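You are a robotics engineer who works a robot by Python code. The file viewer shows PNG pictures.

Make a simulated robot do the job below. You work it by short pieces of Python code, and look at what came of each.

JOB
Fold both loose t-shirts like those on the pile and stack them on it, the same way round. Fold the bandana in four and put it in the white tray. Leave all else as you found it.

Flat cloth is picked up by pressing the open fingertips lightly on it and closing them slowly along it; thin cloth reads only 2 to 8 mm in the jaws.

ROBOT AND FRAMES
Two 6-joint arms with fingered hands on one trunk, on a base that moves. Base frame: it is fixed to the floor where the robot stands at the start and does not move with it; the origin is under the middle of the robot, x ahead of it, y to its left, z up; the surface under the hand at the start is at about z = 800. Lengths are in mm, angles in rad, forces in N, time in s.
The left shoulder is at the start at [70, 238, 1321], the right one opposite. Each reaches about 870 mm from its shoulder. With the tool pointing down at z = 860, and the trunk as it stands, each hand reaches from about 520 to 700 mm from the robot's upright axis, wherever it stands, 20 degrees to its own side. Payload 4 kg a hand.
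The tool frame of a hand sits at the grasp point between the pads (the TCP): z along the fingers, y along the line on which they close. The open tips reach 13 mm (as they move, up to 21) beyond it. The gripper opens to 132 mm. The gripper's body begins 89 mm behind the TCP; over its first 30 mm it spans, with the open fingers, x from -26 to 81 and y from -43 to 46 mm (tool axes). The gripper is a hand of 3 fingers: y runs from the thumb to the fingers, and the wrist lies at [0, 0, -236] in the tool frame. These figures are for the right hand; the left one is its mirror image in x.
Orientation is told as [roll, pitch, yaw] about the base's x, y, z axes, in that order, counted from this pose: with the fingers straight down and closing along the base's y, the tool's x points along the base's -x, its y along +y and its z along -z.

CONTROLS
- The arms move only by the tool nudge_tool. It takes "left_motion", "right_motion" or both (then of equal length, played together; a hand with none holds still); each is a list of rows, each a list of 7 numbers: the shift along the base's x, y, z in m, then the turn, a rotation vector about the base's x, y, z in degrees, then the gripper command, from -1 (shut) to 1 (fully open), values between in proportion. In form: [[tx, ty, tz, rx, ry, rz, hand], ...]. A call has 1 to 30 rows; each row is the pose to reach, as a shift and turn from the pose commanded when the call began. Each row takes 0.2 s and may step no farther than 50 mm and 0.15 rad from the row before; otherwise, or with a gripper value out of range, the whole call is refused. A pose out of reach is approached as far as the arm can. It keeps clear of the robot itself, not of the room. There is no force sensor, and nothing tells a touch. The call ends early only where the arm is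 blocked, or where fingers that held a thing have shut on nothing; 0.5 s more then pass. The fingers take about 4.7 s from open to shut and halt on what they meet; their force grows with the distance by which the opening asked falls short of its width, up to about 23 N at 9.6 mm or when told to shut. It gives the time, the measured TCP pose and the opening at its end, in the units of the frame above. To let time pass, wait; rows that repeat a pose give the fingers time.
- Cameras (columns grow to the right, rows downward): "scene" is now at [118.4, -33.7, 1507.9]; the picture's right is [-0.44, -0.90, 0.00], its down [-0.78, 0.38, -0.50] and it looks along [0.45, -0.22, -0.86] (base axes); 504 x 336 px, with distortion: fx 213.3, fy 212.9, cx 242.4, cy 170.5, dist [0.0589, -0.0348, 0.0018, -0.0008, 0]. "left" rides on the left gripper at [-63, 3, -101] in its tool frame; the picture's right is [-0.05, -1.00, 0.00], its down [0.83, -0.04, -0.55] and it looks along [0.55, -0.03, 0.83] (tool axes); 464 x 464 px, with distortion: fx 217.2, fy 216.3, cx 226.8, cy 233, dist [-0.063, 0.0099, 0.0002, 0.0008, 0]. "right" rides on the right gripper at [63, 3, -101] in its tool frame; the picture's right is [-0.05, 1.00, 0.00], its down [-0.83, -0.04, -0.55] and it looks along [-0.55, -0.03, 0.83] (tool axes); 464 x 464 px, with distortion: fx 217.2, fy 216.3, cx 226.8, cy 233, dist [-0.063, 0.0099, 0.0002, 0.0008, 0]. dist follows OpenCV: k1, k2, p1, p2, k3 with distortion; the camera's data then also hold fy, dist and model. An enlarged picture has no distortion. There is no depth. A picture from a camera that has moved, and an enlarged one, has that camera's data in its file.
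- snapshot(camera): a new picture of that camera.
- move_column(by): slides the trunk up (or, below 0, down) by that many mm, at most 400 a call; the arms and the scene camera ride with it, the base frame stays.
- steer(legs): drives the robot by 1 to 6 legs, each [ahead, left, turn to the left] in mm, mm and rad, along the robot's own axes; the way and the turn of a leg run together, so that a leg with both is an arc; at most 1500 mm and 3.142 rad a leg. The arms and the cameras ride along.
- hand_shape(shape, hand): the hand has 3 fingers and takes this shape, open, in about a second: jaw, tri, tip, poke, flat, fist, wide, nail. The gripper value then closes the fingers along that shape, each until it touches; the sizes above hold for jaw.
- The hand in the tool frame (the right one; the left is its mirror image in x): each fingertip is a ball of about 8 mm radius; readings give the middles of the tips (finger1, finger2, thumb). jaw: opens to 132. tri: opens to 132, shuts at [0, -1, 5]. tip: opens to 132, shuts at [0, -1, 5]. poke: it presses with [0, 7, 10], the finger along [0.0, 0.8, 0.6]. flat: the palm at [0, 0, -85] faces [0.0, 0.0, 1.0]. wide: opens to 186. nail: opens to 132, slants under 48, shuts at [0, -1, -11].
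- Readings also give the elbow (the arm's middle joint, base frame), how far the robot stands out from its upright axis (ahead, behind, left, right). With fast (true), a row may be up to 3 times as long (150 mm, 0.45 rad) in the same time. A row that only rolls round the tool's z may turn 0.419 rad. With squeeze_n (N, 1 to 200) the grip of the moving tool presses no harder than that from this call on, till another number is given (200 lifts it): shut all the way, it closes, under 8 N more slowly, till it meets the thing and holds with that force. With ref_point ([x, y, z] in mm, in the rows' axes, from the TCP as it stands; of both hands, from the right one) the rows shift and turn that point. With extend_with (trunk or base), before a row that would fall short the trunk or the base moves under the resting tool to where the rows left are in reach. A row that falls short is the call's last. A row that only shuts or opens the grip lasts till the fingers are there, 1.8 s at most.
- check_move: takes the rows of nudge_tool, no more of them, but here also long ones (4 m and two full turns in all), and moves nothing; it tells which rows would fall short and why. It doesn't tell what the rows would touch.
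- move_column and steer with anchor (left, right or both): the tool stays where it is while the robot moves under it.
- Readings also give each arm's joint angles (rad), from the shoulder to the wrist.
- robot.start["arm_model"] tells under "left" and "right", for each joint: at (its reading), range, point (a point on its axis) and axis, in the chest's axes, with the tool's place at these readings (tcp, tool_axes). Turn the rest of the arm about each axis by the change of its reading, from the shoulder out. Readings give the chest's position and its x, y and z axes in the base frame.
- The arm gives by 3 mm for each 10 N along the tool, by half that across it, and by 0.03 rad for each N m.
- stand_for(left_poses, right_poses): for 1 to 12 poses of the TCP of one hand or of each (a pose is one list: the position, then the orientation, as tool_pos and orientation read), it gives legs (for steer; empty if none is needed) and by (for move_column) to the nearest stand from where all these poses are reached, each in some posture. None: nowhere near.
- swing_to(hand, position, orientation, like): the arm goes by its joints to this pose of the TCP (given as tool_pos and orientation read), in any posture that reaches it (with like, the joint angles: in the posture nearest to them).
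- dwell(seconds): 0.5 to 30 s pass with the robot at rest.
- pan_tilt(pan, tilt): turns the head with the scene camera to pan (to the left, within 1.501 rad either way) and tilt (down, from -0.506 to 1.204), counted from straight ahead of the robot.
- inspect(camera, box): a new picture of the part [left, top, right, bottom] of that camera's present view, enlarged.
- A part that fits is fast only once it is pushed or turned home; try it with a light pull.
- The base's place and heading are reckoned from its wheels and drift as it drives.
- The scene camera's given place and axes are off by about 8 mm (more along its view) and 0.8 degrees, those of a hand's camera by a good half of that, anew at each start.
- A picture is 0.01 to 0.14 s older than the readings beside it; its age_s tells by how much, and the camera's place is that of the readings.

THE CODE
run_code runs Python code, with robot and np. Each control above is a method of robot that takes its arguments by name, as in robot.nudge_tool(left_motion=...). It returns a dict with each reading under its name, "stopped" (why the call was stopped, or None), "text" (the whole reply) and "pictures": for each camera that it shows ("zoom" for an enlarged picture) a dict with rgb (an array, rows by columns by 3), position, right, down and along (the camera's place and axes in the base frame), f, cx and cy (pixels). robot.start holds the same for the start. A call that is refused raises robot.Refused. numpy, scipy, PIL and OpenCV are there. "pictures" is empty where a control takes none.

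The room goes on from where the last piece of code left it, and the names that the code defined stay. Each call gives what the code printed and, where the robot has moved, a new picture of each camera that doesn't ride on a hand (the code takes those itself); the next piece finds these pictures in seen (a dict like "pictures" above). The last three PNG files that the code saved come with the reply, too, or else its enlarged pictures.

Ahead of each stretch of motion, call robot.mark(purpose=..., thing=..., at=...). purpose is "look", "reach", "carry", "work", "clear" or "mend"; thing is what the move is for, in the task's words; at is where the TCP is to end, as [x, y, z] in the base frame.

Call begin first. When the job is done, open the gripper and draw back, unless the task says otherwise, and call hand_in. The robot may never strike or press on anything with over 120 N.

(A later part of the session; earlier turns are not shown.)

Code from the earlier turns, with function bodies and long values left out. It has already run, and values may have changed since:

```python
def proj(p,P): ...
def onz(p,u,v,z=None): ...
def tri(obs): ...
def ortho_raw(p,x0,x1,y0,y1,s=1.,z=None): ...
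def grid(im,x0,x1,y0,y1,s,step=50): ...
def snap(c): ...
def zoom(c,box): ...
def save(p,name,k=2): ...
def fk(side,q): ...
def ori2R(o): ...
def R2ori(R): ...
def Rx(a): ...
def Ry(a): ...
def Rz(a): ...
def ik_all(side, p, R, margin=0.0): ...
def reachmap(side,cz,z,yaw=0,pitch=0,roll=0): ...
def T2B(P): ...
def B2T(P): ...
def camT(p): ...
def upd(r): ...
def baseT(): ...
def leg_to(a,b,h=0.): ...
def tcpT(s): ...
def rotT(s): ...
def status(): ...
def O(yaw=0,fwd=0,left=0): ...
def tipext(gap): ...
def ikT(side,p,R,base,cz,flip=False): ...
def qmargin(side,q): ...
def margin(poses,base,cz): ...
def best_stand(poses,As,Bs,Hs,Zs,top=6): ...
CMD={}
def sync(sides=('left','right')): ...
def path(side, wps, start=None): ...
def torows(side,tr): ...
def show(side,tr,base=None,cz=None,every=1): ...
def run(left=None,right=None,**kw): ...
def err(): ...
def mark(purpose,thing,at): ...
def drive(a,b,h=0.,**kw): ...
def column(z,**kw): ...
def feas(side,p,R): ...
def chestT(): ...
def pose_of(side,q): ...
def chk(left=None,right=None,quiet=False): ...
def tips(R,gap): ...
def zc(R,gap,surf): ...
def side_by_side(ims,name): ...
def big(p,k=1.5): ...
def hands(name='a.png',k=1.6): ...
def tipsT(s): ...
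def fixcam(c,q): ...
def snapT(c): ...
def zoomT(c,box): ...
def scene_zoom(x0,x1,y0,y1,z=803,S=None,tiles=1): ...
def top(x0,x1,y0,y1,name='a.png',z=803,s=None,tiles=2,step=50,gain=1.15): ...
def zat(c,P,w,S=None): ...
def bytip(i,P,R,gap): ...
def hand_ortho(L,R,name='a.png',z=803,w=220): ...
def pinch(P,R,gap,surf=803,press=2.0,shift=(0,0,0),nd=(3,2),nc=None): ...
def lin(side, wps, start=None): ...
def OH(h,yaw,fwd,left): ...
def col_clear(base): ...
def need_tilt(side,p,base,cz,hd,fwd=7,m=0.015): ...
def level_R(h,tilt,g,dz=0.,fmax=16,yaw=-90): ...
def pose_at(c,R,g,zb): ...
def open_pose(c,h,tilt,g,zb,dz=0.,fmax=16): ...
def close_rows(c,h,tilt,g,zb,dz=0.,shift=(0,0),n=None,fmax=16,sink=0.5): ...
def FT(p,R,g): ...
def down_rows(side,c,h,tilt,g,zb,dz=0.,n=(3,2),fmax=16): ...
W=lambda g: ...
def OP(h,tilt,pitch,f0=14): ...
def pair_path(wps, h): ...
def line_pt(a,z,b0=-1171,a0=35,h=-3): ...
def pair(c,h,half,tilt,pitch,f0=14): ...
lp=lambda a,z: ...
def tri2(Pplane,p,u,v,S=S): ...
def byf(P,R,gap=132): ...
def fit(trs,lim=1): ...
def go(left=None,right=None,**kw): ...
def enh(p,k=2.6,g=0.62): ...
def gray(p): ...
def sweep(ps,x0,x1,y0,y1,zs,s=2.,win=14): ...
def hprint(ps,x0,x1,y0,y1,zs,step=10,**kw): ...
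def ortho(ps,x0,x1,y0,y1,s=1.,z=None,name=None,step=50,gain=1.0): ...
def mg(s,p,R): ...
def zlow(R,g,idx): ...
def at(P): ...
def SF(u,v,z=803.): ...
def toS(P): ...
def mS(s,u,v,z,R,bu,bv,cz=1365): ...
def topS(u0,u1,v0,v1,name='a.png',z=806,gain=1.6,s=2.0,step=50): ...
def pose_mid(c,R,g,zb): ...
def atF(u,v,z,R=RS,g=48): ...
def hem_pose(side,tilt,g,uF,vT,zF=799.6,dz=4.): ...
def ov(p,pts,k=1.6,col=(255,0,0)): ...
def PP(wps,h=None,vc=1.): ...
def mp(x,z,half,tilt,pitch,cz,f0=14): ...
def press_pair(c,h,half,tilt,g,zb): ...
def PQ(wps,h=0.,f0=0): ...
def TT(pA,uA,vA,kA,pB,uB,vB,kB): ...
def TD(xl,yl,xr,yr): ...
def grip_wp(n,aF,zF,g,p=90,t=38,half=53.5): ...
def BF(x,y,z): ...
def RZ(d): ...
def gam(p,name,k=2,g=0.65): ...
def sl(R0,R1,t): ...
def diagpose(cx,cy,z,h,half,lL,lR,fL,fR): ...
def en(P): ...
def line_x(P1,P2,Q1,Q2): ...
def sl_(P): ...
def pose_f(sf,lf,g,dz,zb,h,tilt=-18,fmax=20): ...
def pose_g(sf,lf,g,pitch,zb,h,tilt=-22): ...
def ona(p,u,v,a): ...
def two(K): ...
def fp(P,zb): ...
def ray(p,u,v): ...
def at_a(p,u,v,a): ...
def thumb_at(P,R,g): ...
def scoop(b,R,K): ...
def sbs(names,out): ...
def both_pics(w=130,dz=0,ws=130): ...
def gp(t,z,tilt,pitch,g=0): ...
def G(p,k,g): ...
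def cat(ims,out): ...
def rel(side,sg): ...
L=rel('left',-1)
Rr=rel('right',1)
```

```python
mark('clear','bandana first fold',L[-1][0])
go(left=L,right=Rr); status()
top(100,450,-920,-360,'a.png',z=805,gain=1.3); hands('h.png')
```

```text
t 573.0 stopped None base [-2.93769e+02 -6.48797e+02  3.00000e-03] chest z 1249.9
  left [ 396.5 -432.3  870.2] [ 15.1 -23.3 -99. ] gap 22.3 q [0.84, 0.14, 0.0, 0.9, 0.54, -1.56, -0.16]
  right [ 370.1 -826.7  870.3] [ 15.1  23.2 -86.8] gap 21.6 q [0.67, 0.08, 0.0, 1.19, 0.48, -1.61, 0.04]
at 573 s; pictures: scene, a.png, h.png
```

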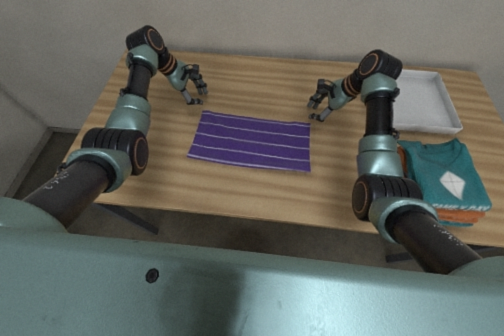

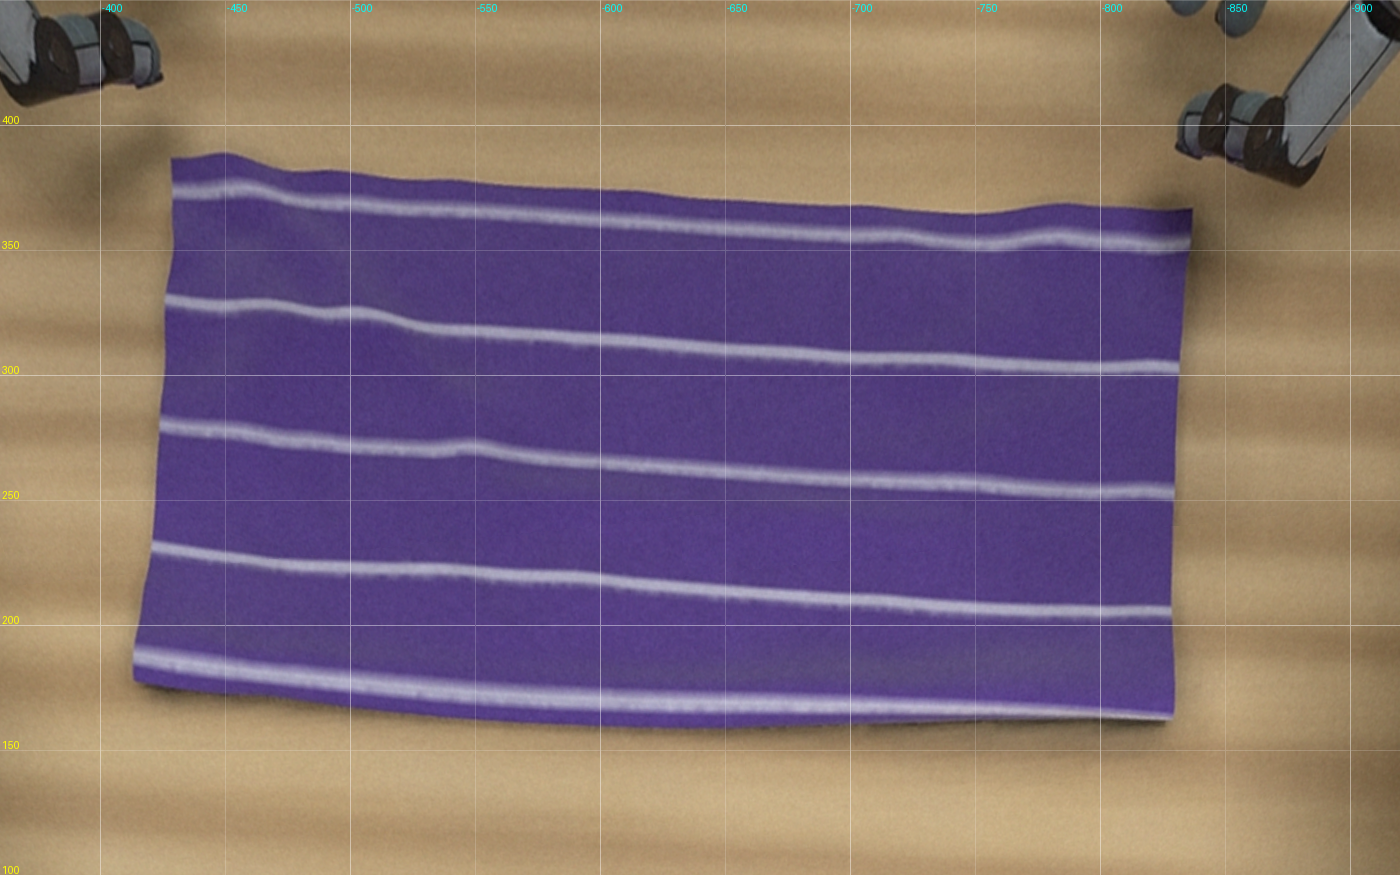

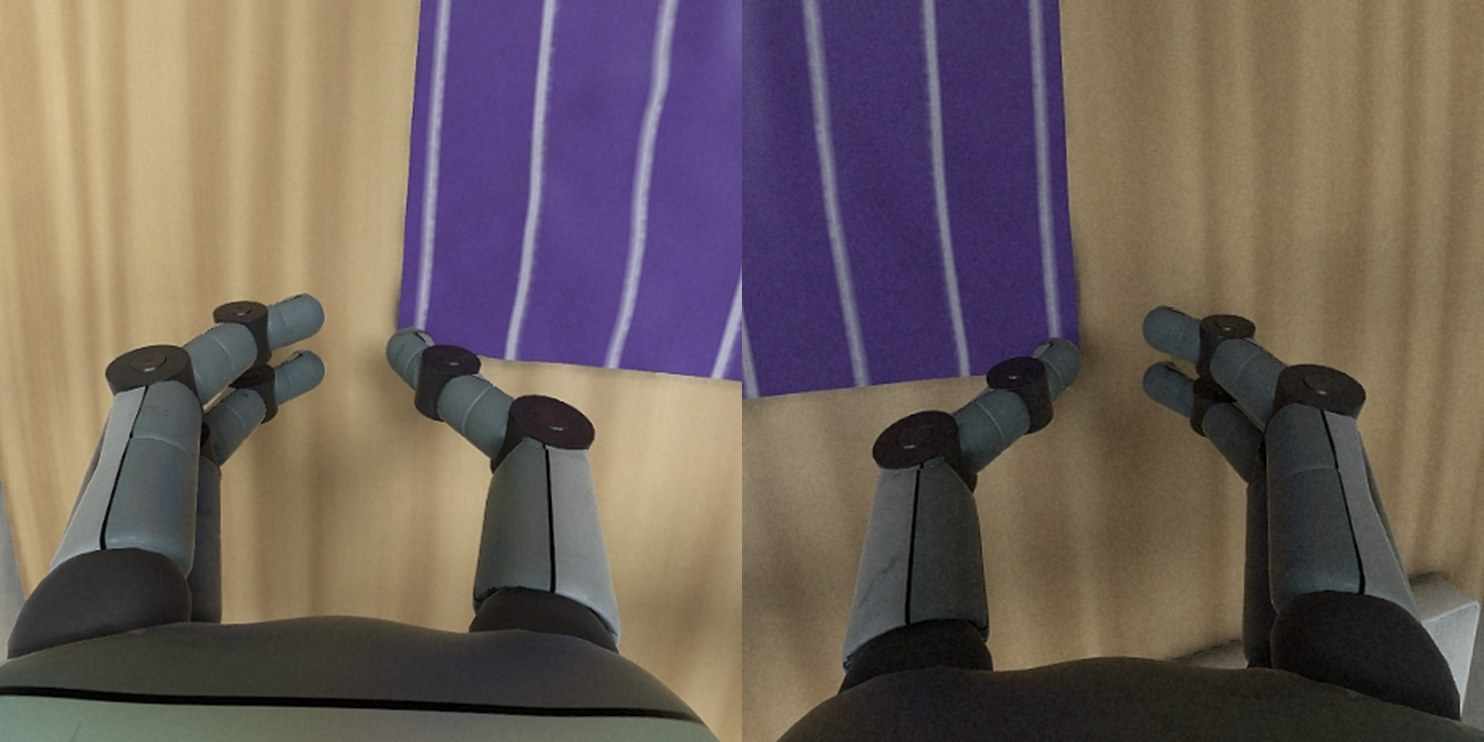

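```python
cs=np.array([269,-627.]); th0=-3.0   # heading of the v axis (toward the open side)
ce=np.array([163,-649.]); th1=-90.0
def spt(t,u,v):
    th=np.radians(th0+(th1-th0)*t); c_=cs+(ce-cs)*t
    V=np.array([np.cos(th),np.sin(th)]); U=np.array([-np.sin(th),np.cos(th)])
    return c_+u*U+v*V
def fpose(P,zc,R,g):
    T=tips(R,g); i=int(np.argmin(T[:2,2])); return np.r_[P,zc]-T[i]
GS=12
def rot_rows(ts,zl,zr):
    L=[];Rr=[]
    for t in ts:
        h=14-40*t
        tl=30+12*t; tr=32+12*t
        Rl=OP(h,-tl,-2,0); Rq=OP(h,tr,0+6*t,0)
        L.append((fpose(spt(t,105,-48),zl,Rl,GS),Rl,GS)); Rr.append((fpose(spt(t,-100,48),zr,Rq,GS),Rq,GS))
    return L,Rr
L,Rr=rot_rows(np.linspace(0,1,9),809.5,809.5)
show('left',L,every=2); show('right',Rr,every=2)
for tr in (L,Rr):
    for r in (tr[0],tr[-1]): print(np.round(r[0]+tips(r[1],r[2])).tolist())
```

```text
l 0 [ 215. -531.  820.] step 213 0.41 gap 12 m 0.16 [0.27, -0.01, 0.0, 1.64, 0.51, -1.77, 0.39]
l 2 [ 230. -525.  821.] step 8 0.09 gap 12 m 0.20 [0.37, 0.03, 0.0, 1.47, 0.63, -1.79, 0.22]
l 4 [ 245. -536.  821.] step 10 0.09 gap 12 m 0.19 [0.49, 0.02, 0.0, 1.27, 0.66, -1.82, 0.04]
l 6 [ 254. -562.  821.] step 15 0.09 gap 12 m 0.15 [0.63, -0.02, 0.0, 1.03, 0.65, -1.83, -0.14]
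l 8 [ 253. -600.  822.] step 20 0.09 gap 12 m 0.08 [0.76, -0.09, 0.0, 0.76, 0.61, -1.82, -0.31]
left min margin 0.079 at 8 of 9
r 0 [ 296. -725.  820.] step 136 0.42 gap 12 m 0.10 [0.73, -0.07, 0.0, 0.89, 0.5, -1.72, -0.14]
r 2 [ 229. -737.  820.] step 34 0.09 gap 12 m 0.14 [0.38, -0.03, 0.0, 1.44, 0.6, -1.79, 0.08]
r 4 [ 163. -734.  820.] step 33 0.09 gap 12 m 0.14 [0.08, -0.03, 0.0, 1.82, 0.63, -1.72, 0.24]
r 6 [ 102. -715.  820.] step 31 0.09 gap 12 m 0.04 [-0.22, -0.13, 0.0, 2.09, 0.54, -1.6, 0.3]
r 8 [  52. -686.  820.] step 28 0.09 gap 12 m -0.26 [-0.52, -0.43, 0.0, 2.25, 0.37, -1.44, 0.14]
right min margin -0.262 at 8 of 9
[[227.0, -520.0, 810.0], [232.0, -540.0, 821.0], [201.0, -536.0, 817.0]]
[[268.0, -601.0, 810.0], [261.0, -617.0, 826.0], [239.0, -596.0, 819.0]]
[[307.0, -710.0, 822.0], [312.0, -729.0, 810.0], [281.0, -727.0, 817.0]]
[[69.0, -681.0, 826.0], [63.0, -697.0, 810.0], [40.0, -677.0, 815.0]]
at 573 s; pictures: none, as the robot has not moved
```

```python
def rot_rows(ts,zl,zr,ul=95,vl=-52,ur=-70,vr=58):
    L=[];Rr=[]
    for t in ts:
        tl=33+14*t; tr=36+12*t
        Rl=OP(10-22*t,-tl,0,0); Rq=OP(10-10*t,tr,0,0)
        L.append((fpose(spt(t,ul,vl),zl,Rl,GS),Rl,GS)); Rr.append((fpose(spt(t,ur,vr),zr,Rq,GS),Rq,GS))
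    return L,Rr
for be in [-649,-660,-670]:
    ce=np.array([163,be*1.0])
    L,Rr=rot_rows(np.linspace(0,1,9),809.5,809.5)
    print(be,[round(float(qmargin('left',ikT('left',r[0],r[1],baseT(),1250))),2) for r in L],[round(float(qmargin('right',ikT('right',r[0],r[1],baseT(),1250))),2) for r in Rr])
for tr in (L,Rr):
    for r in (tr[0],tr[-1]): print(np.round(r[0]+tips(r[1],r[2])).tolist())
```

```text
-649 [0.16, 0.2, 0.22, 0.22, 0.22, 0.21, 0.19, 0.16, 0.13] [0.08, 0.1, 0.12, 0.14, 0.16, 0.17, 0.17, 0.16, 0.14]
-660 [0.16, 0.19, 0.21, 0.21, 0.21, 0.19, 0.17, 0.14, 0.11] [0.08, 0.1, 0.13, 0.15, 0.17, 0.19, 0.2, 0.2, 0.18]
-670 [0.16, 0.19, 0.2, 0.2, 0.19, 0.18, 0.15, 0.12, 0.09] [0.08, 0.1, 0.13, 0.16, 0.19, 0.21, 0.22, 0.23, 0.23]
[[222.0, -529.0, 810.0], [226.0, -549.0, 823.0], [195.0, -544.0, 817.0]]
[[258.0, -618.0, 810.0], [255.0, -634.0, 827.0], [228.0, -619.0, 819.0]]
[[320.0, -681.0, 824.0], [323.0, -700.0, 810.0], [293.0, -696.0, 817.0]]
[[93.0, -712.0, 827.0], [93.0, -728.0, 810.0], [64.0, -721.0, 819.0]]
at 573 s; pictures: none, as the robot has not moved
```

```python
GS=22; ce=np.array([163,-655.])
def rot_rows(ts,zl,zr,ul=95,vl=-48,ur=-75,vr=56):
    L=[];Rr=[]
    for t in ts:
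        tl=30+13*t; tr=35+8*t
        Rl=OP(12-26*t,-tl,-4+4*t,0); Rq=OP(10-10*t,tr,0,0)
        L.append((fpose(spt(t,ul,vl),zl,Rl,GS),Rl,GS)); Rr.append((fpose(spt(t,ur,vr),zr,Rq,GS),Rq,GS))
    return L,Rr
L,Rr=rot_rows(np.linspace(0,1,9),809.5,809.5)
print([round(float(qmargin('left',ikT('left',r[0],r[1],baseT(),1250))),2) for r in L],[round(float(qmargin('right',ikT('right',r[0],r[1],baseT(),1250))),2) for r in Rr])
La=path('left',[(7,L[0][0]+[0,0,22],L[0][1],GS),(3,L[0][0],L[0][1],GS)]); Ra=path('right',[(7,Rr[0][0]+[0,0,22],Rr[0][1],GS),(3,Rr[0][0],Rr[0][1],GS)])
show('left',La,every=0); show('right',Ra,every=0)
mark('reach','bandana strip',L[0][0])
go(left=La,right=Ra); err(); print(np.round(tipsT('left'),1),np.round(tipsT('right'),1))
pl,pr,ps1,ps2=both_pics(w=170,ws=150)
```

```text
[0.13, 0.16, 0.18, 0.18, 0.18, 0.16, 0.14, 0.11, 0.08] [0.08, 0.1, 0.12, 0.13, 0.14, 0.15, 0.14, 0.12, 0.08]
left min margin 0.126 at 5 of 10
right min margin 0.067 at 5 of 10
  left meas-cmd [-0.9 -0.4  0.6] tips [[-12.0, 18.6, 4.9], [12.1, 18.9, 5.6], [-0.2, -19.6, 4.1]] gap 22.3
  right meas-cmd [-0.2  0.6  0.7] tips [[11.7, 19.4, 5.3], [-11.2, 19.5, 4.7], [-0.5, -19.1, 3.6]] gap 21.6
[[ 229.9 -550.3  822.2]
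 [ 225.2 -530.4  809.6]
 [ 190.1 -547.8  819.6]] [[ 317.7 -684.8  823.6]
 [ 321.2 -703.6  810.9]
 [ 281.8 -702.3  818. ]]
at 576 s; pictures: scene, h.png, c.png
```

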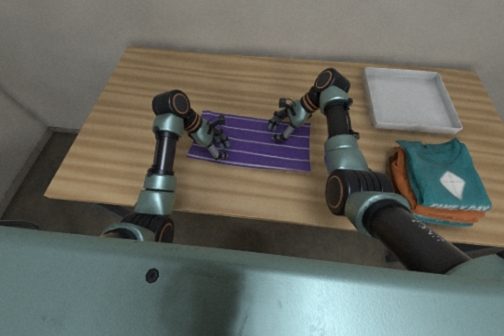

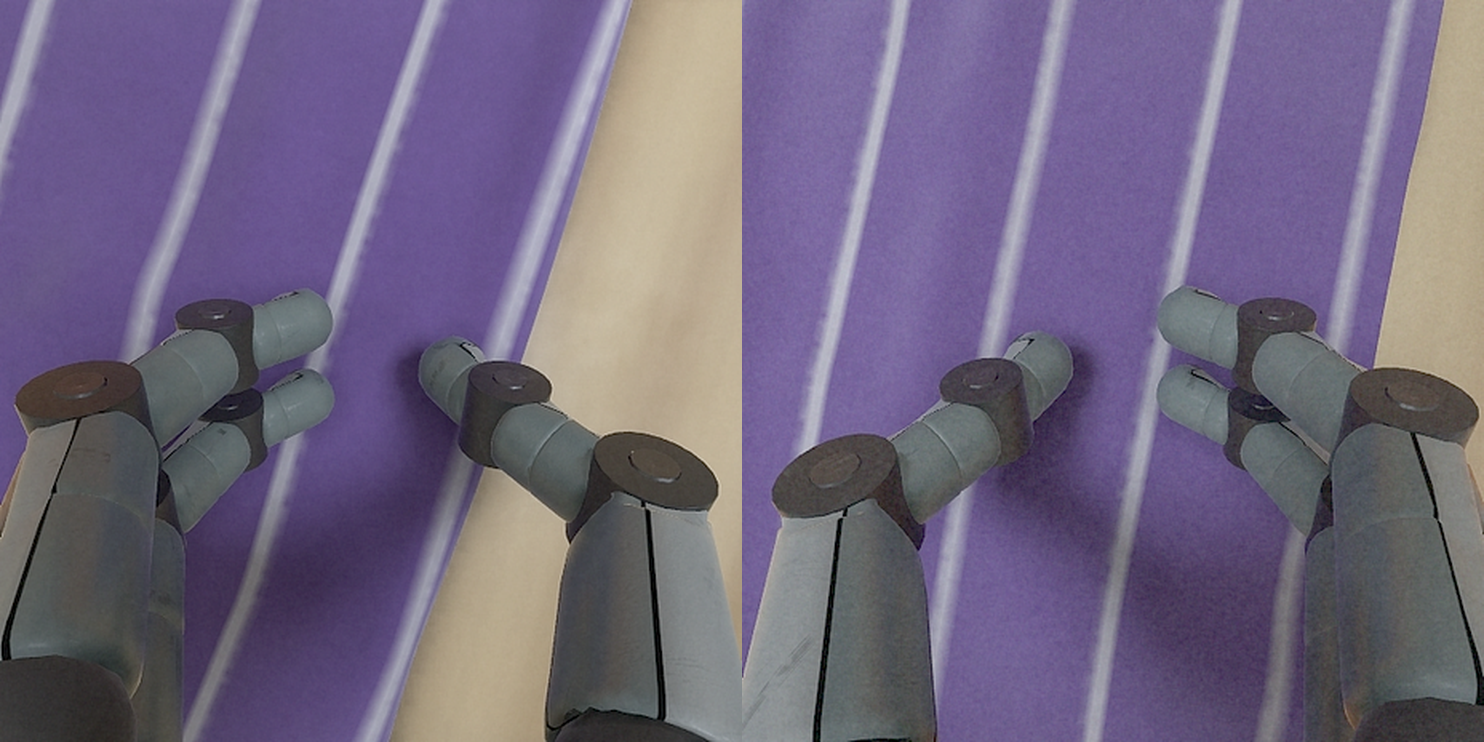

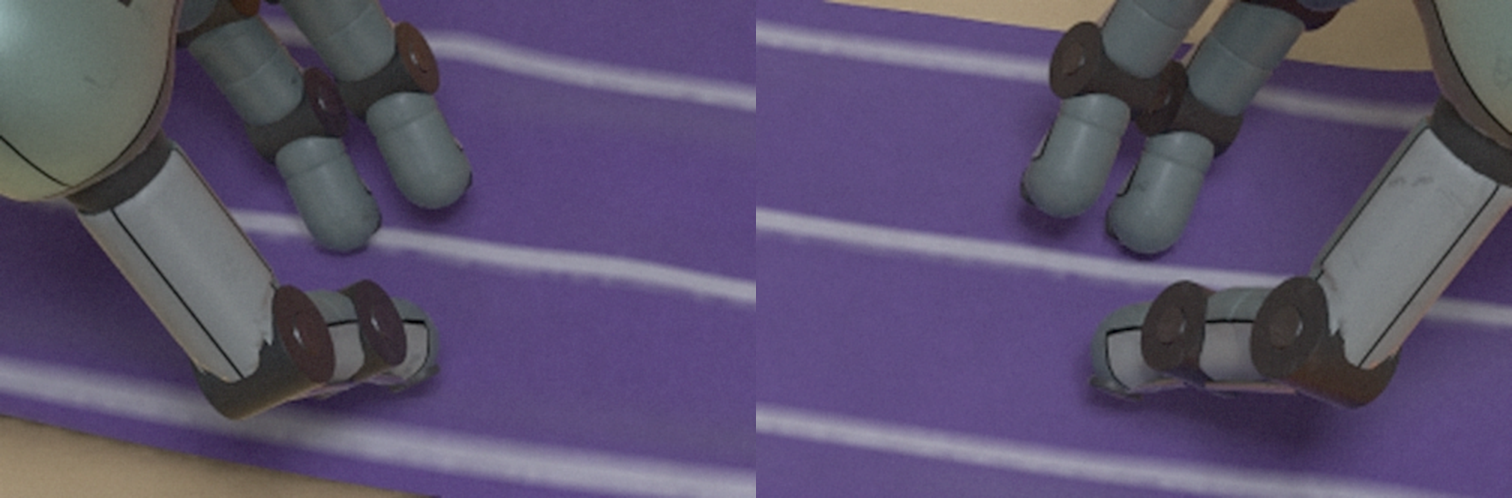

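```python
ts=np.r_[0,0.02,0.06,0.11,0.17,0.23,0.29,0.35]
L,Rr=rot_rows(ts,808.6,808.6)
mark('work','bandana: turn the strip',rot_rows([1.0],808.6,808.6)[0][0][0])
go(left=L,right=Rr); err()
top(-60,480,-920,-360,'a.png',z=805,gain=1.3); hands('h.png')
print([np.round(spt(0.35,u,v)) for u,v in [(205,104),(205,-104),(-205,104),(-205,-104)]])
```

```text
left meas-cmd [-1.1  0.6  1.4] tips [[-12.0, 18.6, 4.9], [12.1, 18.9, 5.6], [-0.2, -19.6, 4.1]] gap 22.3
  right meas-cmd [-1.   0.4  1.4] tips [[11.7, 19.4, 5.3], [-11.2, 19.5, 4.7], [-0.5, -19.1, 3.6]] gap 21.2
[array([ 432., -523.]), array([ 258., -408.]), array([ 206., -865.]), array([  32., -751.])]
at 578 s; pictures: scene, a.png, h.png
```

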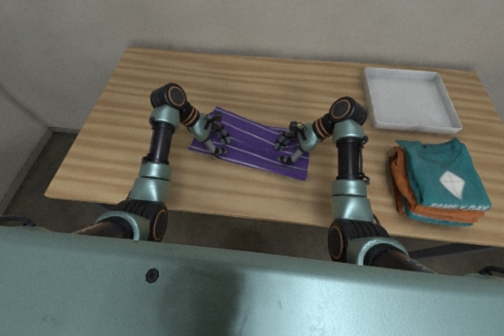

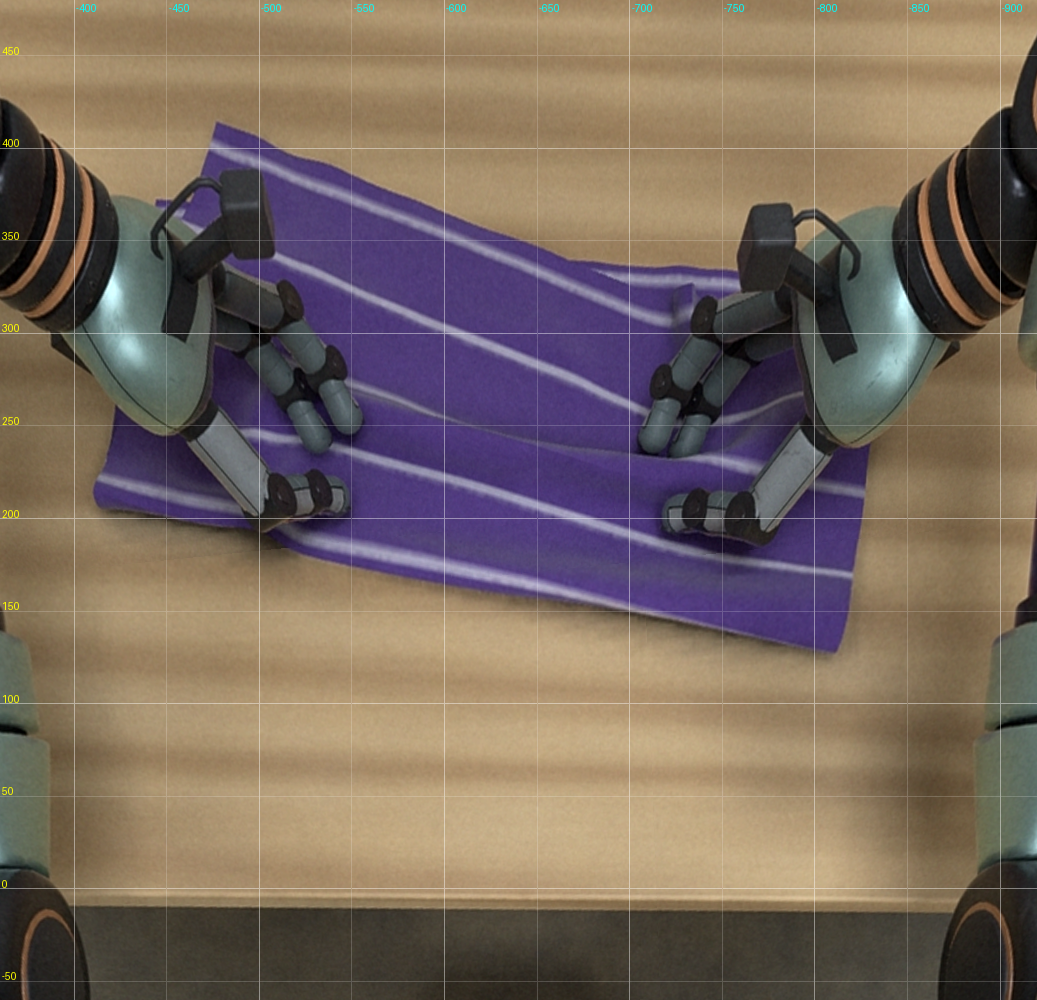

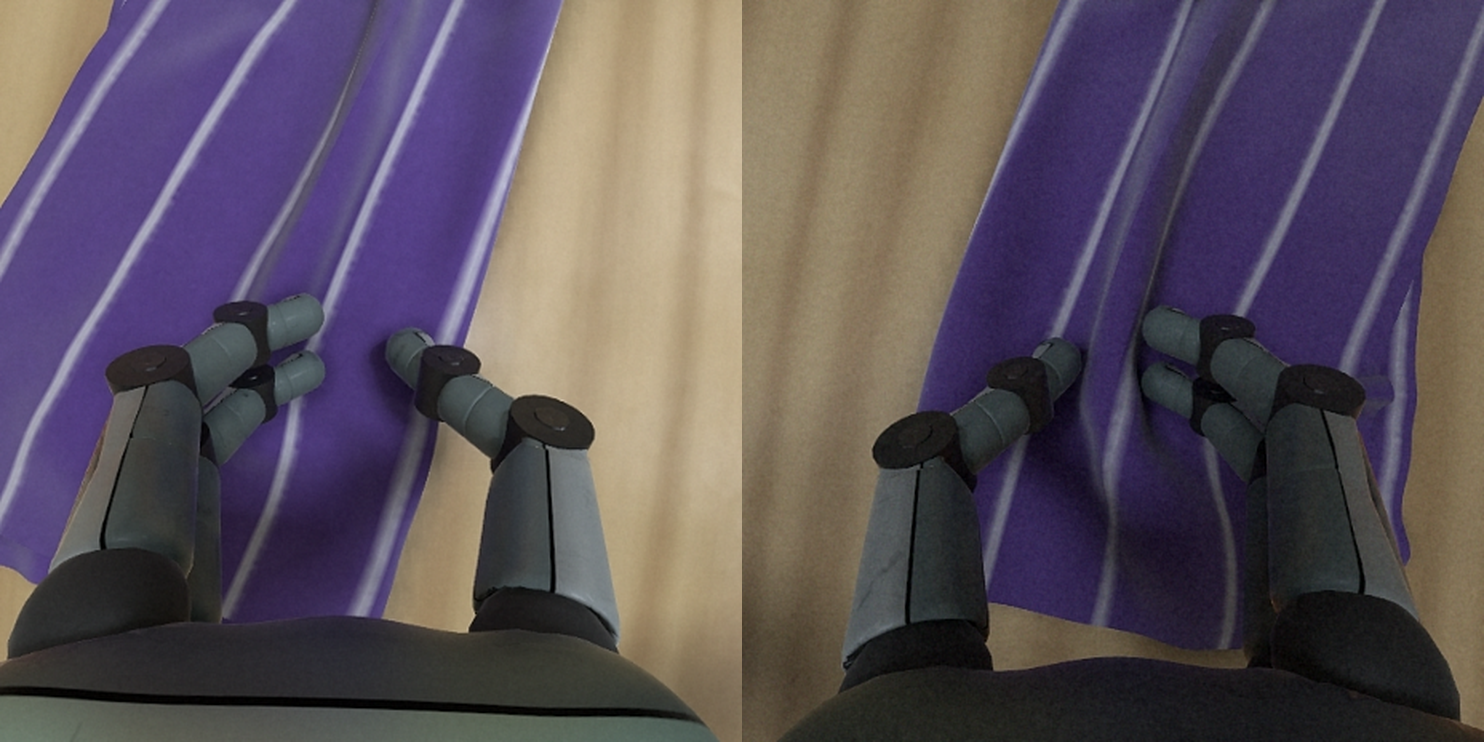

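```python
ts=np.r_[0.32,0.27,0.21,0.15,0.10,0.06,0.04]
L,Rr=rot_rows(ts,808.6,808.6)
mark('mend','bandana: slide the top layer back',L[-1][0])
go(left=L,right=Rr); err()
top(60,480,-920,-360,'a.png',z=805,gain=1.3); hands('h.png')
```

```text
left meas-cmd [-0.5  0.1  0.9] tips [[-12.0, 18.6, 4.9], [12.5, 18.4, 4.9], [-0.2, -19.6, 4.1]] gap 22.3
  right meas-cmd [-1.   0.3  1.6] tips [[11.7, 19.4, 5.3], [-11.2, 19.5, 4.7], [-0.5, -19.1, 3.6]] gap 21.2
at 580 s; pictures: scene, a.png, h.png
```

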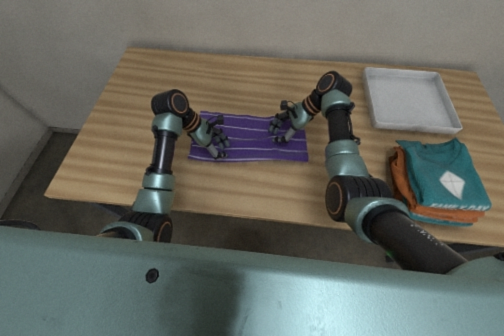

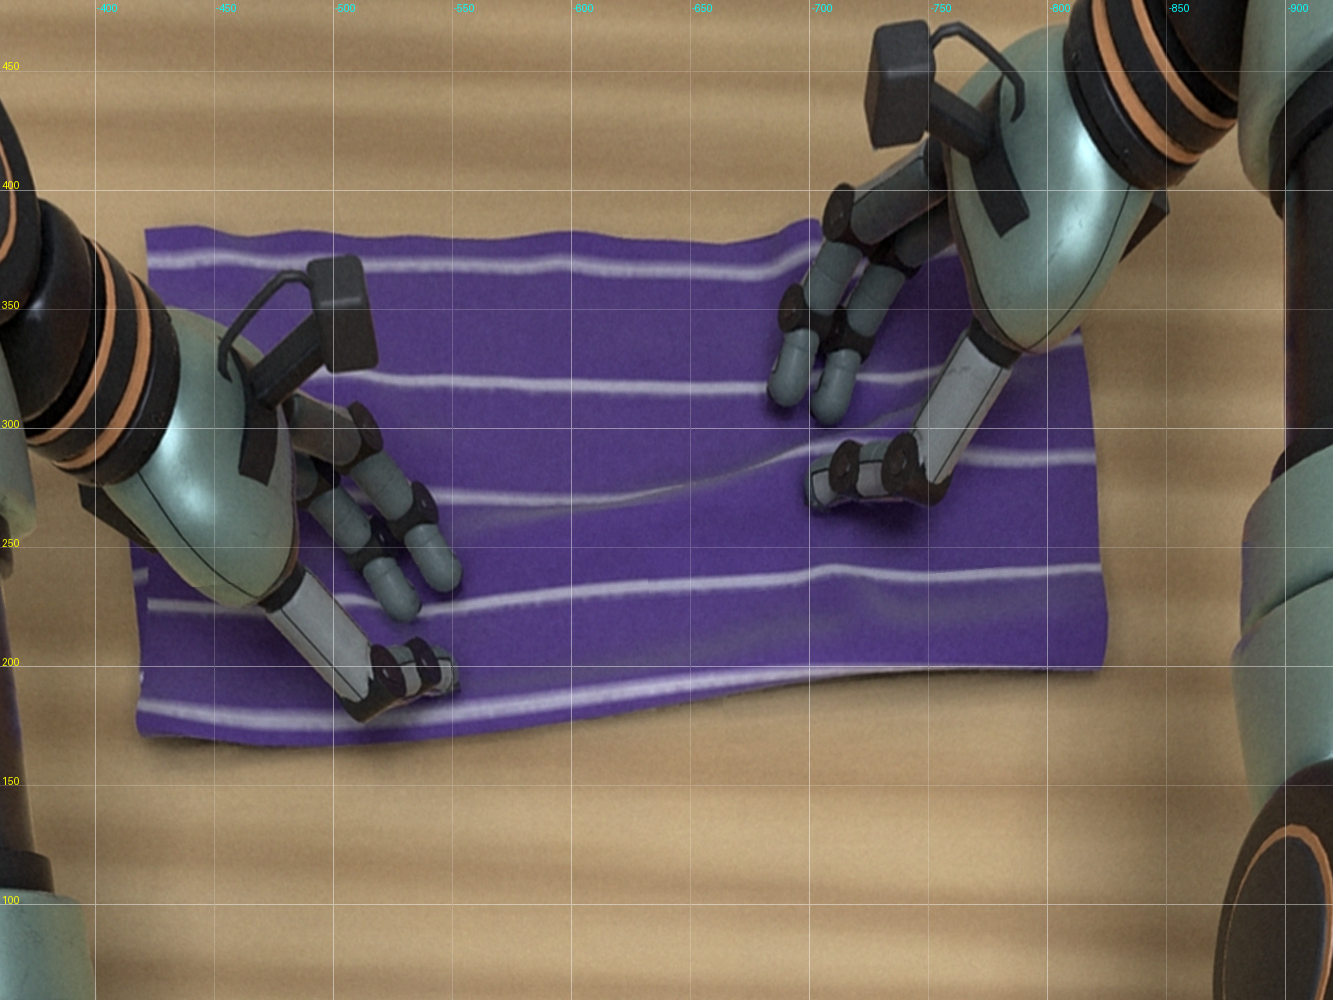

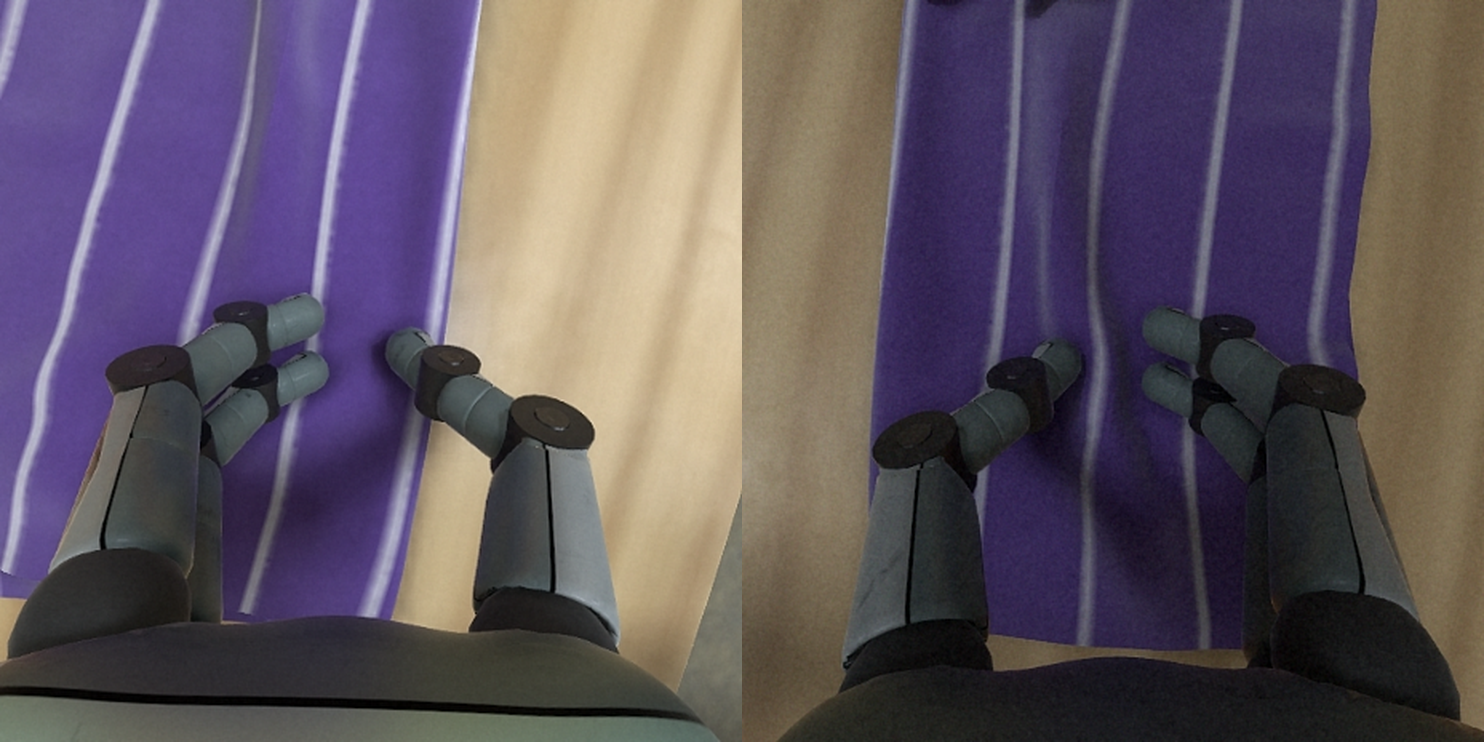

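```python
GP=30
RLc=level_R(2,-6,GP,0.0); RRc=level_R(2,14,GP,0.0)
PLc=pose_at(np.array([182,-442.]),RLc,GP,835); PRc=pose_at(np.array([208,-798.]),RRc,GP,835)
pl0,Rl0=CMD['left'][0].copy(),CMD['left'][1].copy(); pr0,Rr0=CMD['right'][0].copy(),CMD['right'][1].copy()
L=path('left',[(2,pl0+[0,0,26],Rl0,24),(6,PLc,RLc,GP)]); Rr=path('right',[(2,pr0+[0,0,30],Rr0,24),(6,PRc,RRc,GP)])
show('left',L,every=0); show('right',Rr,every=0)
mark('reach','bandana crease ends',PLc)
go(left=L,right=Rr); status(); err()
top(60,480,-920,-360,'a.png',z=805,gain=1.3); pl,pr,ps1,ps2=both_pics(w=200,dz=-35,ws=150)
```

```text
left min margin -0.041 at 7 of 8
right min margin 0.030 at 5 of 8
left hand would fall short: row 7, 8 (row 7: joint 5 at its end (1 is at the shoulder); short by 24.0 mm and 0.087 rad; the last pose is in reach with the trunk moved by 50.0 mm; with extend_with the robot looks for a place from which the rows are in reach)
Traceback (most recent call last):
  File "code251", line 8, in <module>
    go(left=L,right=Rr); status(); err()
    ~~^^^^^^^^^^^^^^^^^
  File "code68", line 18, in go
    assert chk(trs.get('left'),trs.get('right'),True),'not in reach'
           ~~~^^^^^^^^^^^^^^^^^^^^^^^^^^^^^^^^^^^^^^^
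AssertionError: not in reach
at 580 s; pictures: scene
```

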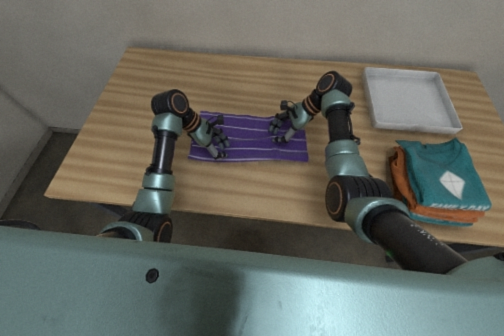

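```python
mark('reach','bandana crease ends',PLc)
column(1370)
top(60,480,-920,-360,'a.png',z=805,gain=1.3)
L=path('left',[(7,PLc,RLc,GP)]); Rr=path('right',[(7,PRc,RRc,GP)])
show('left',L,every=0); show('right',Rr,every=0)
go(left=L,right=Rr); status(); err()
pl,pr,ps1,ps2=both_pics(w=200,dz=-35,ws=150)
```

```text
left min margin 0.131 at 6 of 7
right min margin 0.078 at 6 of 7
t 583.8 stopped None base [-2.93672e+02 -6.48774e+02  3.00000e-03] chest z 1370.1
  left [ 182.2 -447.3  848.1] [  2.6  -6.1 -87.7] gap 29.2 q [0.15, -0.04, 0.0, 1.6, 0.06, -1.7, 0.05]
  right [ 208.2 -793.7  849.9] [  5.   14.  -87.9] gap 29.2 q [0.2, -0.09, 0.0, 1.51, 0.16, -1.63, 0.01]
  left meas-cmd [-0.2  0.2 -0. ] tips [[-12.4, 22.8, 5.7], [11.6, 21.8, 4.5], [-0.1, -23.8, 4.1]] gap 29.2
  right meas-cmd [ 0.3 -0.4  1.1] tips [[12.1, 23.3, 4.5], [-12.0, 23.3, 4.4], [-0.3, -24.2, 4.5]] gap 29.2
at 584 s; pictures: scene, a.png, h.png, c.png
```

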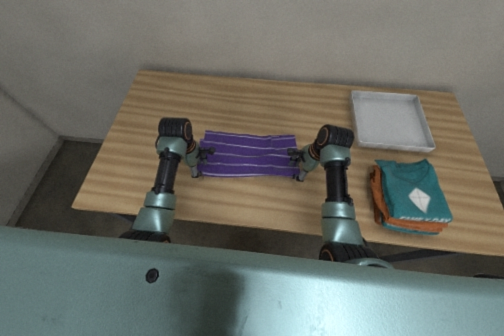

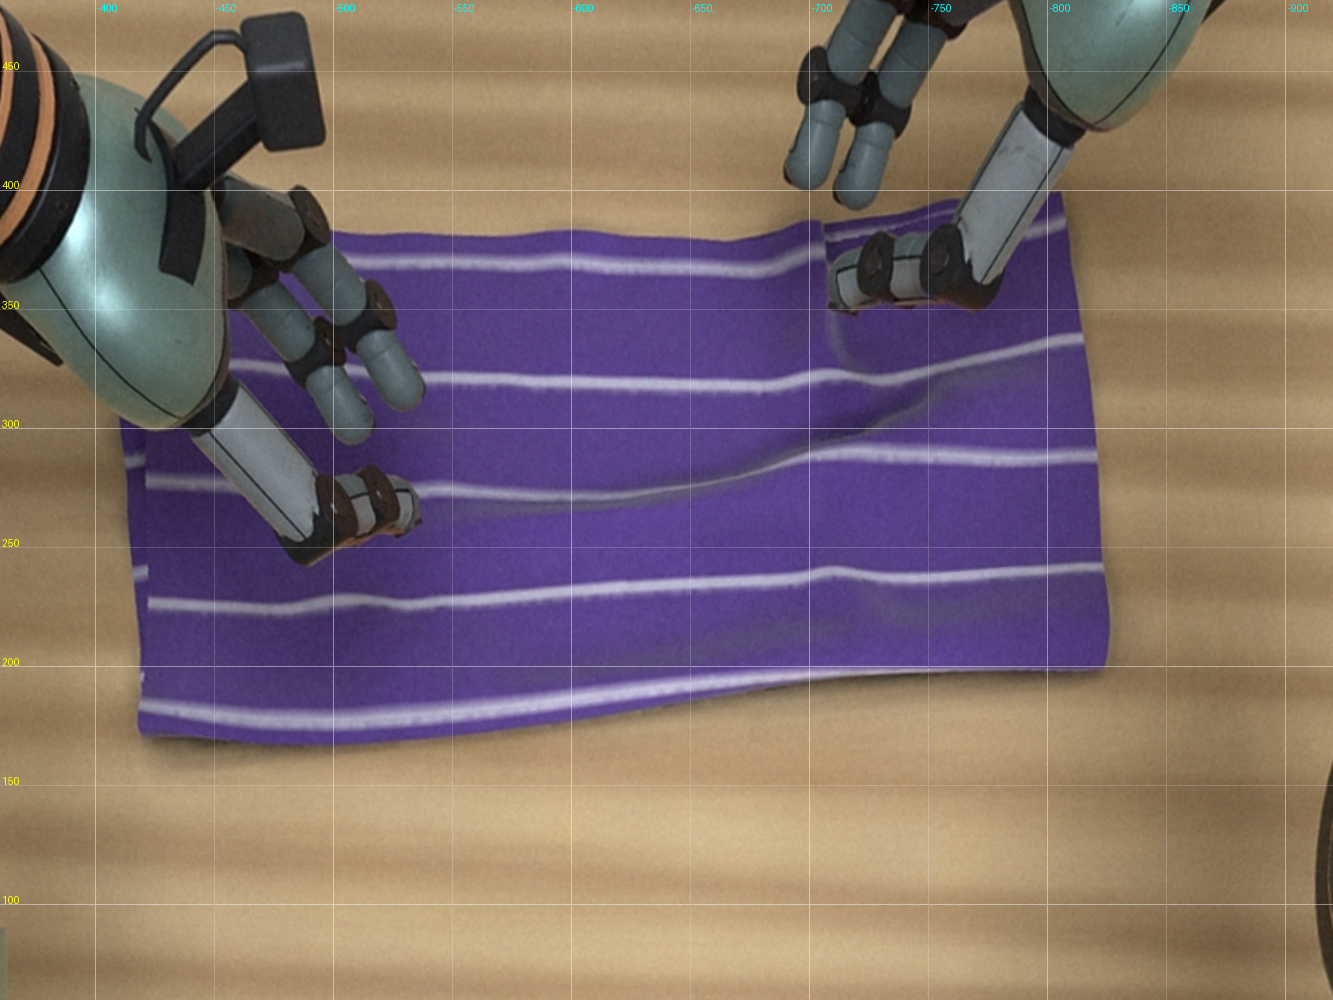

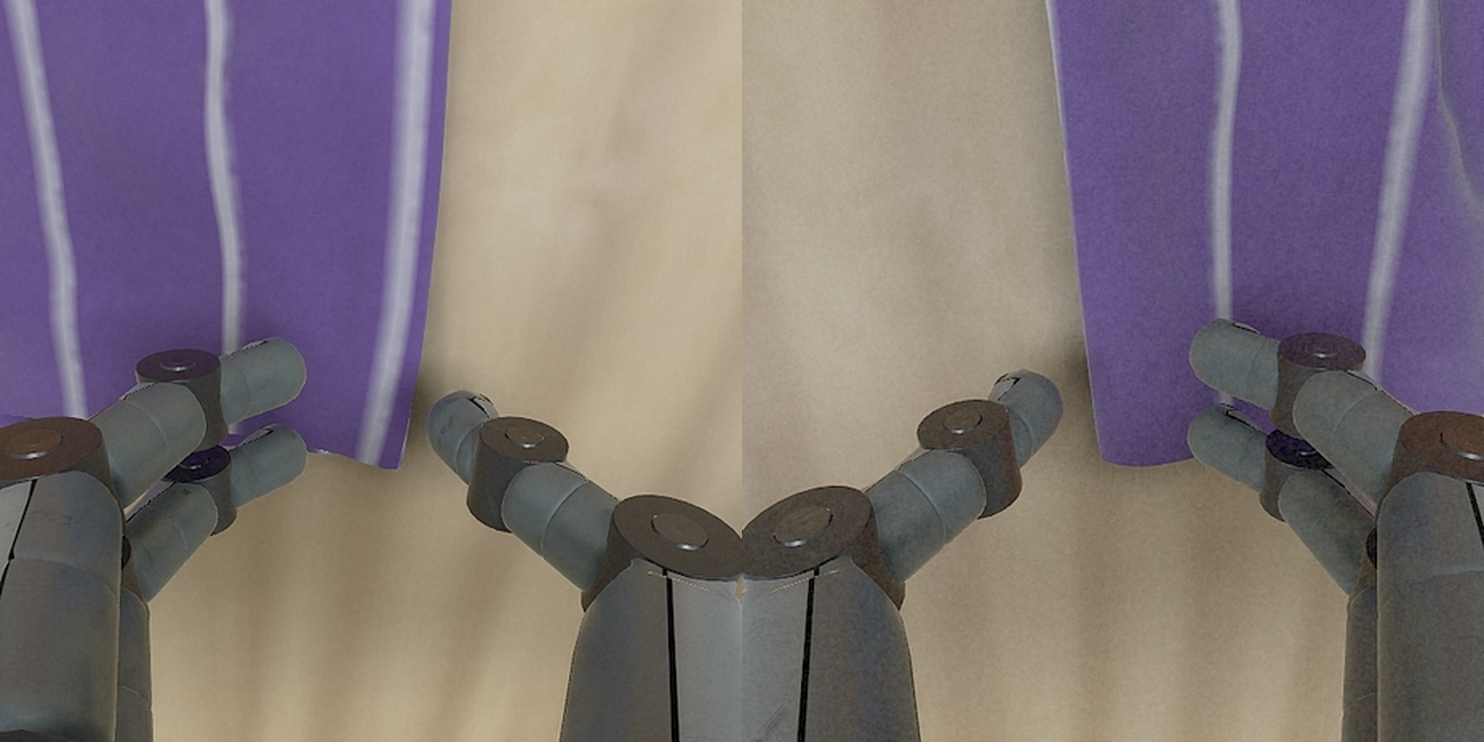

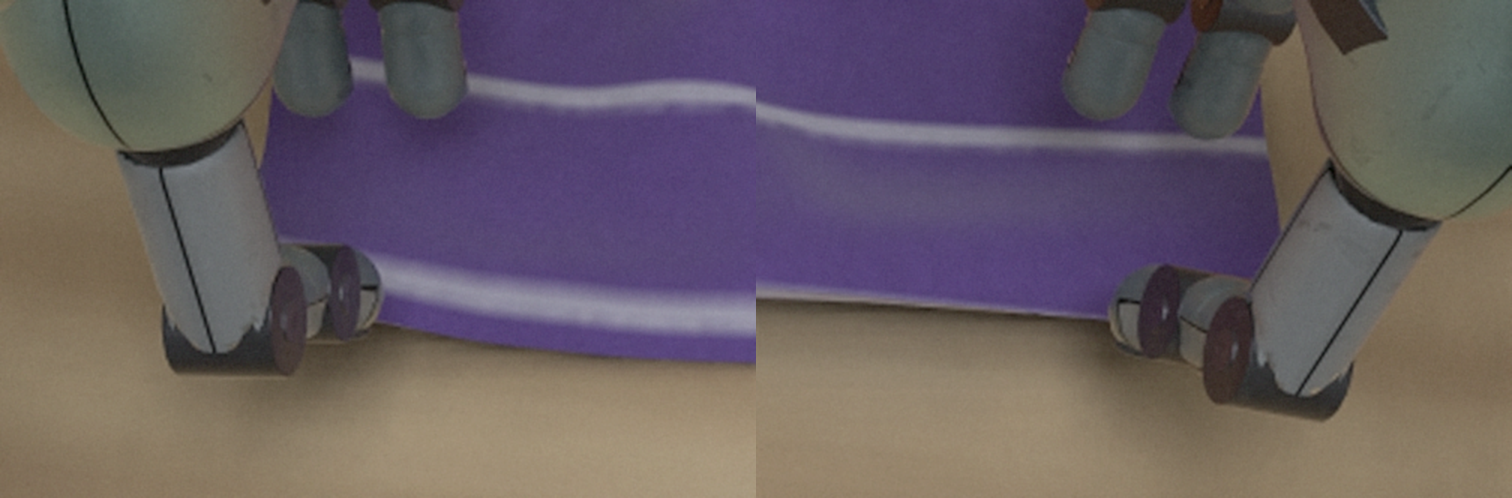

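```python
for z in [808,812]:
    print(z,'L nose',np.round(onz(pl,412/1.6,400/1.6,z),1),np.round(onz(pl,425/1.6,290/1.6,z),1),'end',np.round(onz(pl,399/1.6,468/1.6,z),1),'s5',np.round(onz(pl,380/1.6,400/1.6,z+6),1),'s6',np.round(onz(pl,231/1.6,320/1.6,z-3),1))
    print(z,'R nose',np.round(onz(pr,(1093-742)/1.6,400/1.6,z),1),np.round(onz(pr,(1080-742)/1.6,280/1.6,z),1),'end',np.round(onz(pr,(1101-742)/1.6,461/1.6,z),1),'s6',np.round(onz(pr,(1222-742)/1.6,300/1.6,z-3),1))
print(np.round(tipsT('left'),1),np.round(tipsT('right'),1))
```

```text
808 L nose [ 169.9 -440.8  808. ] [ 170.4 -473.1  808. ] end [ 171.1 -417.   808. ] s5 [ 179.5 -442.   814. ] s6 [ 225.2 -458.4  805. ]
808 R nose [ 201.7 -802.7  808. ] [ 199.8 -767.3  808. ] end [ 203.2 -823.   808. ] s6 [ 241.4 -774.9  805. ]
812 L nose [ 170.1 -442.3  812. ] [ 170.6 -473.7  812. ] end [ 171.3 -419.2  812. ] s5 [ 179.5 -443.6  818. ] s6 [ 224.  -459.4  809. ]
812 R nose [ 201.6 -801.5  812. ] [ 199.8 -767.   812. ] end [ 203.1 -821.3  812. ] s6 [ 240.3 -774.4  809. ]
[[ 205.8 -459.2  844.8]
 [ 203.8 -435.3  843.4]
 [ 158.7 -448.9  843. ]] [[ 231.4 -780.5  850.4]
 [ 232.2 -803.9  844.7]
 [ 184.5 -793.3  843.4]]
at 584 s; pictures: none, as the robot has not moved
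```

```python
def pin(side,aT,b,g,tilt,zb,dz,h=2,fmax=14):
    "thumb centre at (aT,b); lowest finger bottom at zb"
    R=level_R(h,tilt,g,dz,fmax); T=tips(R,g); i=int(np.argmin(T[:2,2]))
    p=np.array([aT-T[2,0],b-T[2,1],zb+8-T[i,2]]); return (p,R,g)
bL,bR=-442,-799
L0=pin('left',160,bL,33,-6,800.8,-1); R0=pin('right',191,bR,25,14,800.8,-1.5)
print(np.round(L0[0]+tips(L0[1],33),1),np.round(R0[0]+tips(R0[1],25),1))
L=path('left',[(4,)+L0]); Rr=path('right',[(4,)+R0])
for t in np.linspace(0,0.6,7)[1:]:
    L.append(pin('left',160+3*t,bL,33*(1-t),-6,800.8,-1)); Rr.append(pin('right',191+25*t,bR,25*(1-t),14,800.8,-1.5))
show('left',L,every=0); show('right',Rr,every=0)
go(left=L,right=Rr); err(); print(np.round(tipsT('left'),1),np.round(tipsT('right'),1))
pl,pr,ps1,ps2=both_pics(w=150,dz=-5,ws=120)
```

```text
[[ 209.5 -428.1  808.8]
 [ 210.3 -451.9  811.3]
 [ 160.  -442.   807.8]] [[ 232.4 -787.   814.6]
 [ 233.2 -810.3  808.8]
 [ 191.  -799.   807.3]]
left min margin 0.136 at 0 of 10
right min margin 0.084 at 0 of 10
  left meas-cmd [-0.6 -0.3  1. ] tips [[-11.9, 10.2, 4.2], [11.8, 10.7, 3.9], [-0.4, -10.8, 1.8]] gap 10.4
  right meas-cmd [-0.5 -0.2  1.6] tips [[12.1, 11.8, 4.0], [-12.2, 9.4, 3.1], [0.6, -9.5, 1.7]] gap 9.7
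[[ 187.3 -452.9  812.6]
 [ 186.9 -429.3  810.5]
 [ 165.7 -442.2  811.5]] [[ 230.4 -787.9  817. ]
 [ 228.7 -811.6  811.5]
 [ 209.5 -799.3  812.1]]
at 586 s; pictures: scene, h.png, c.png
```

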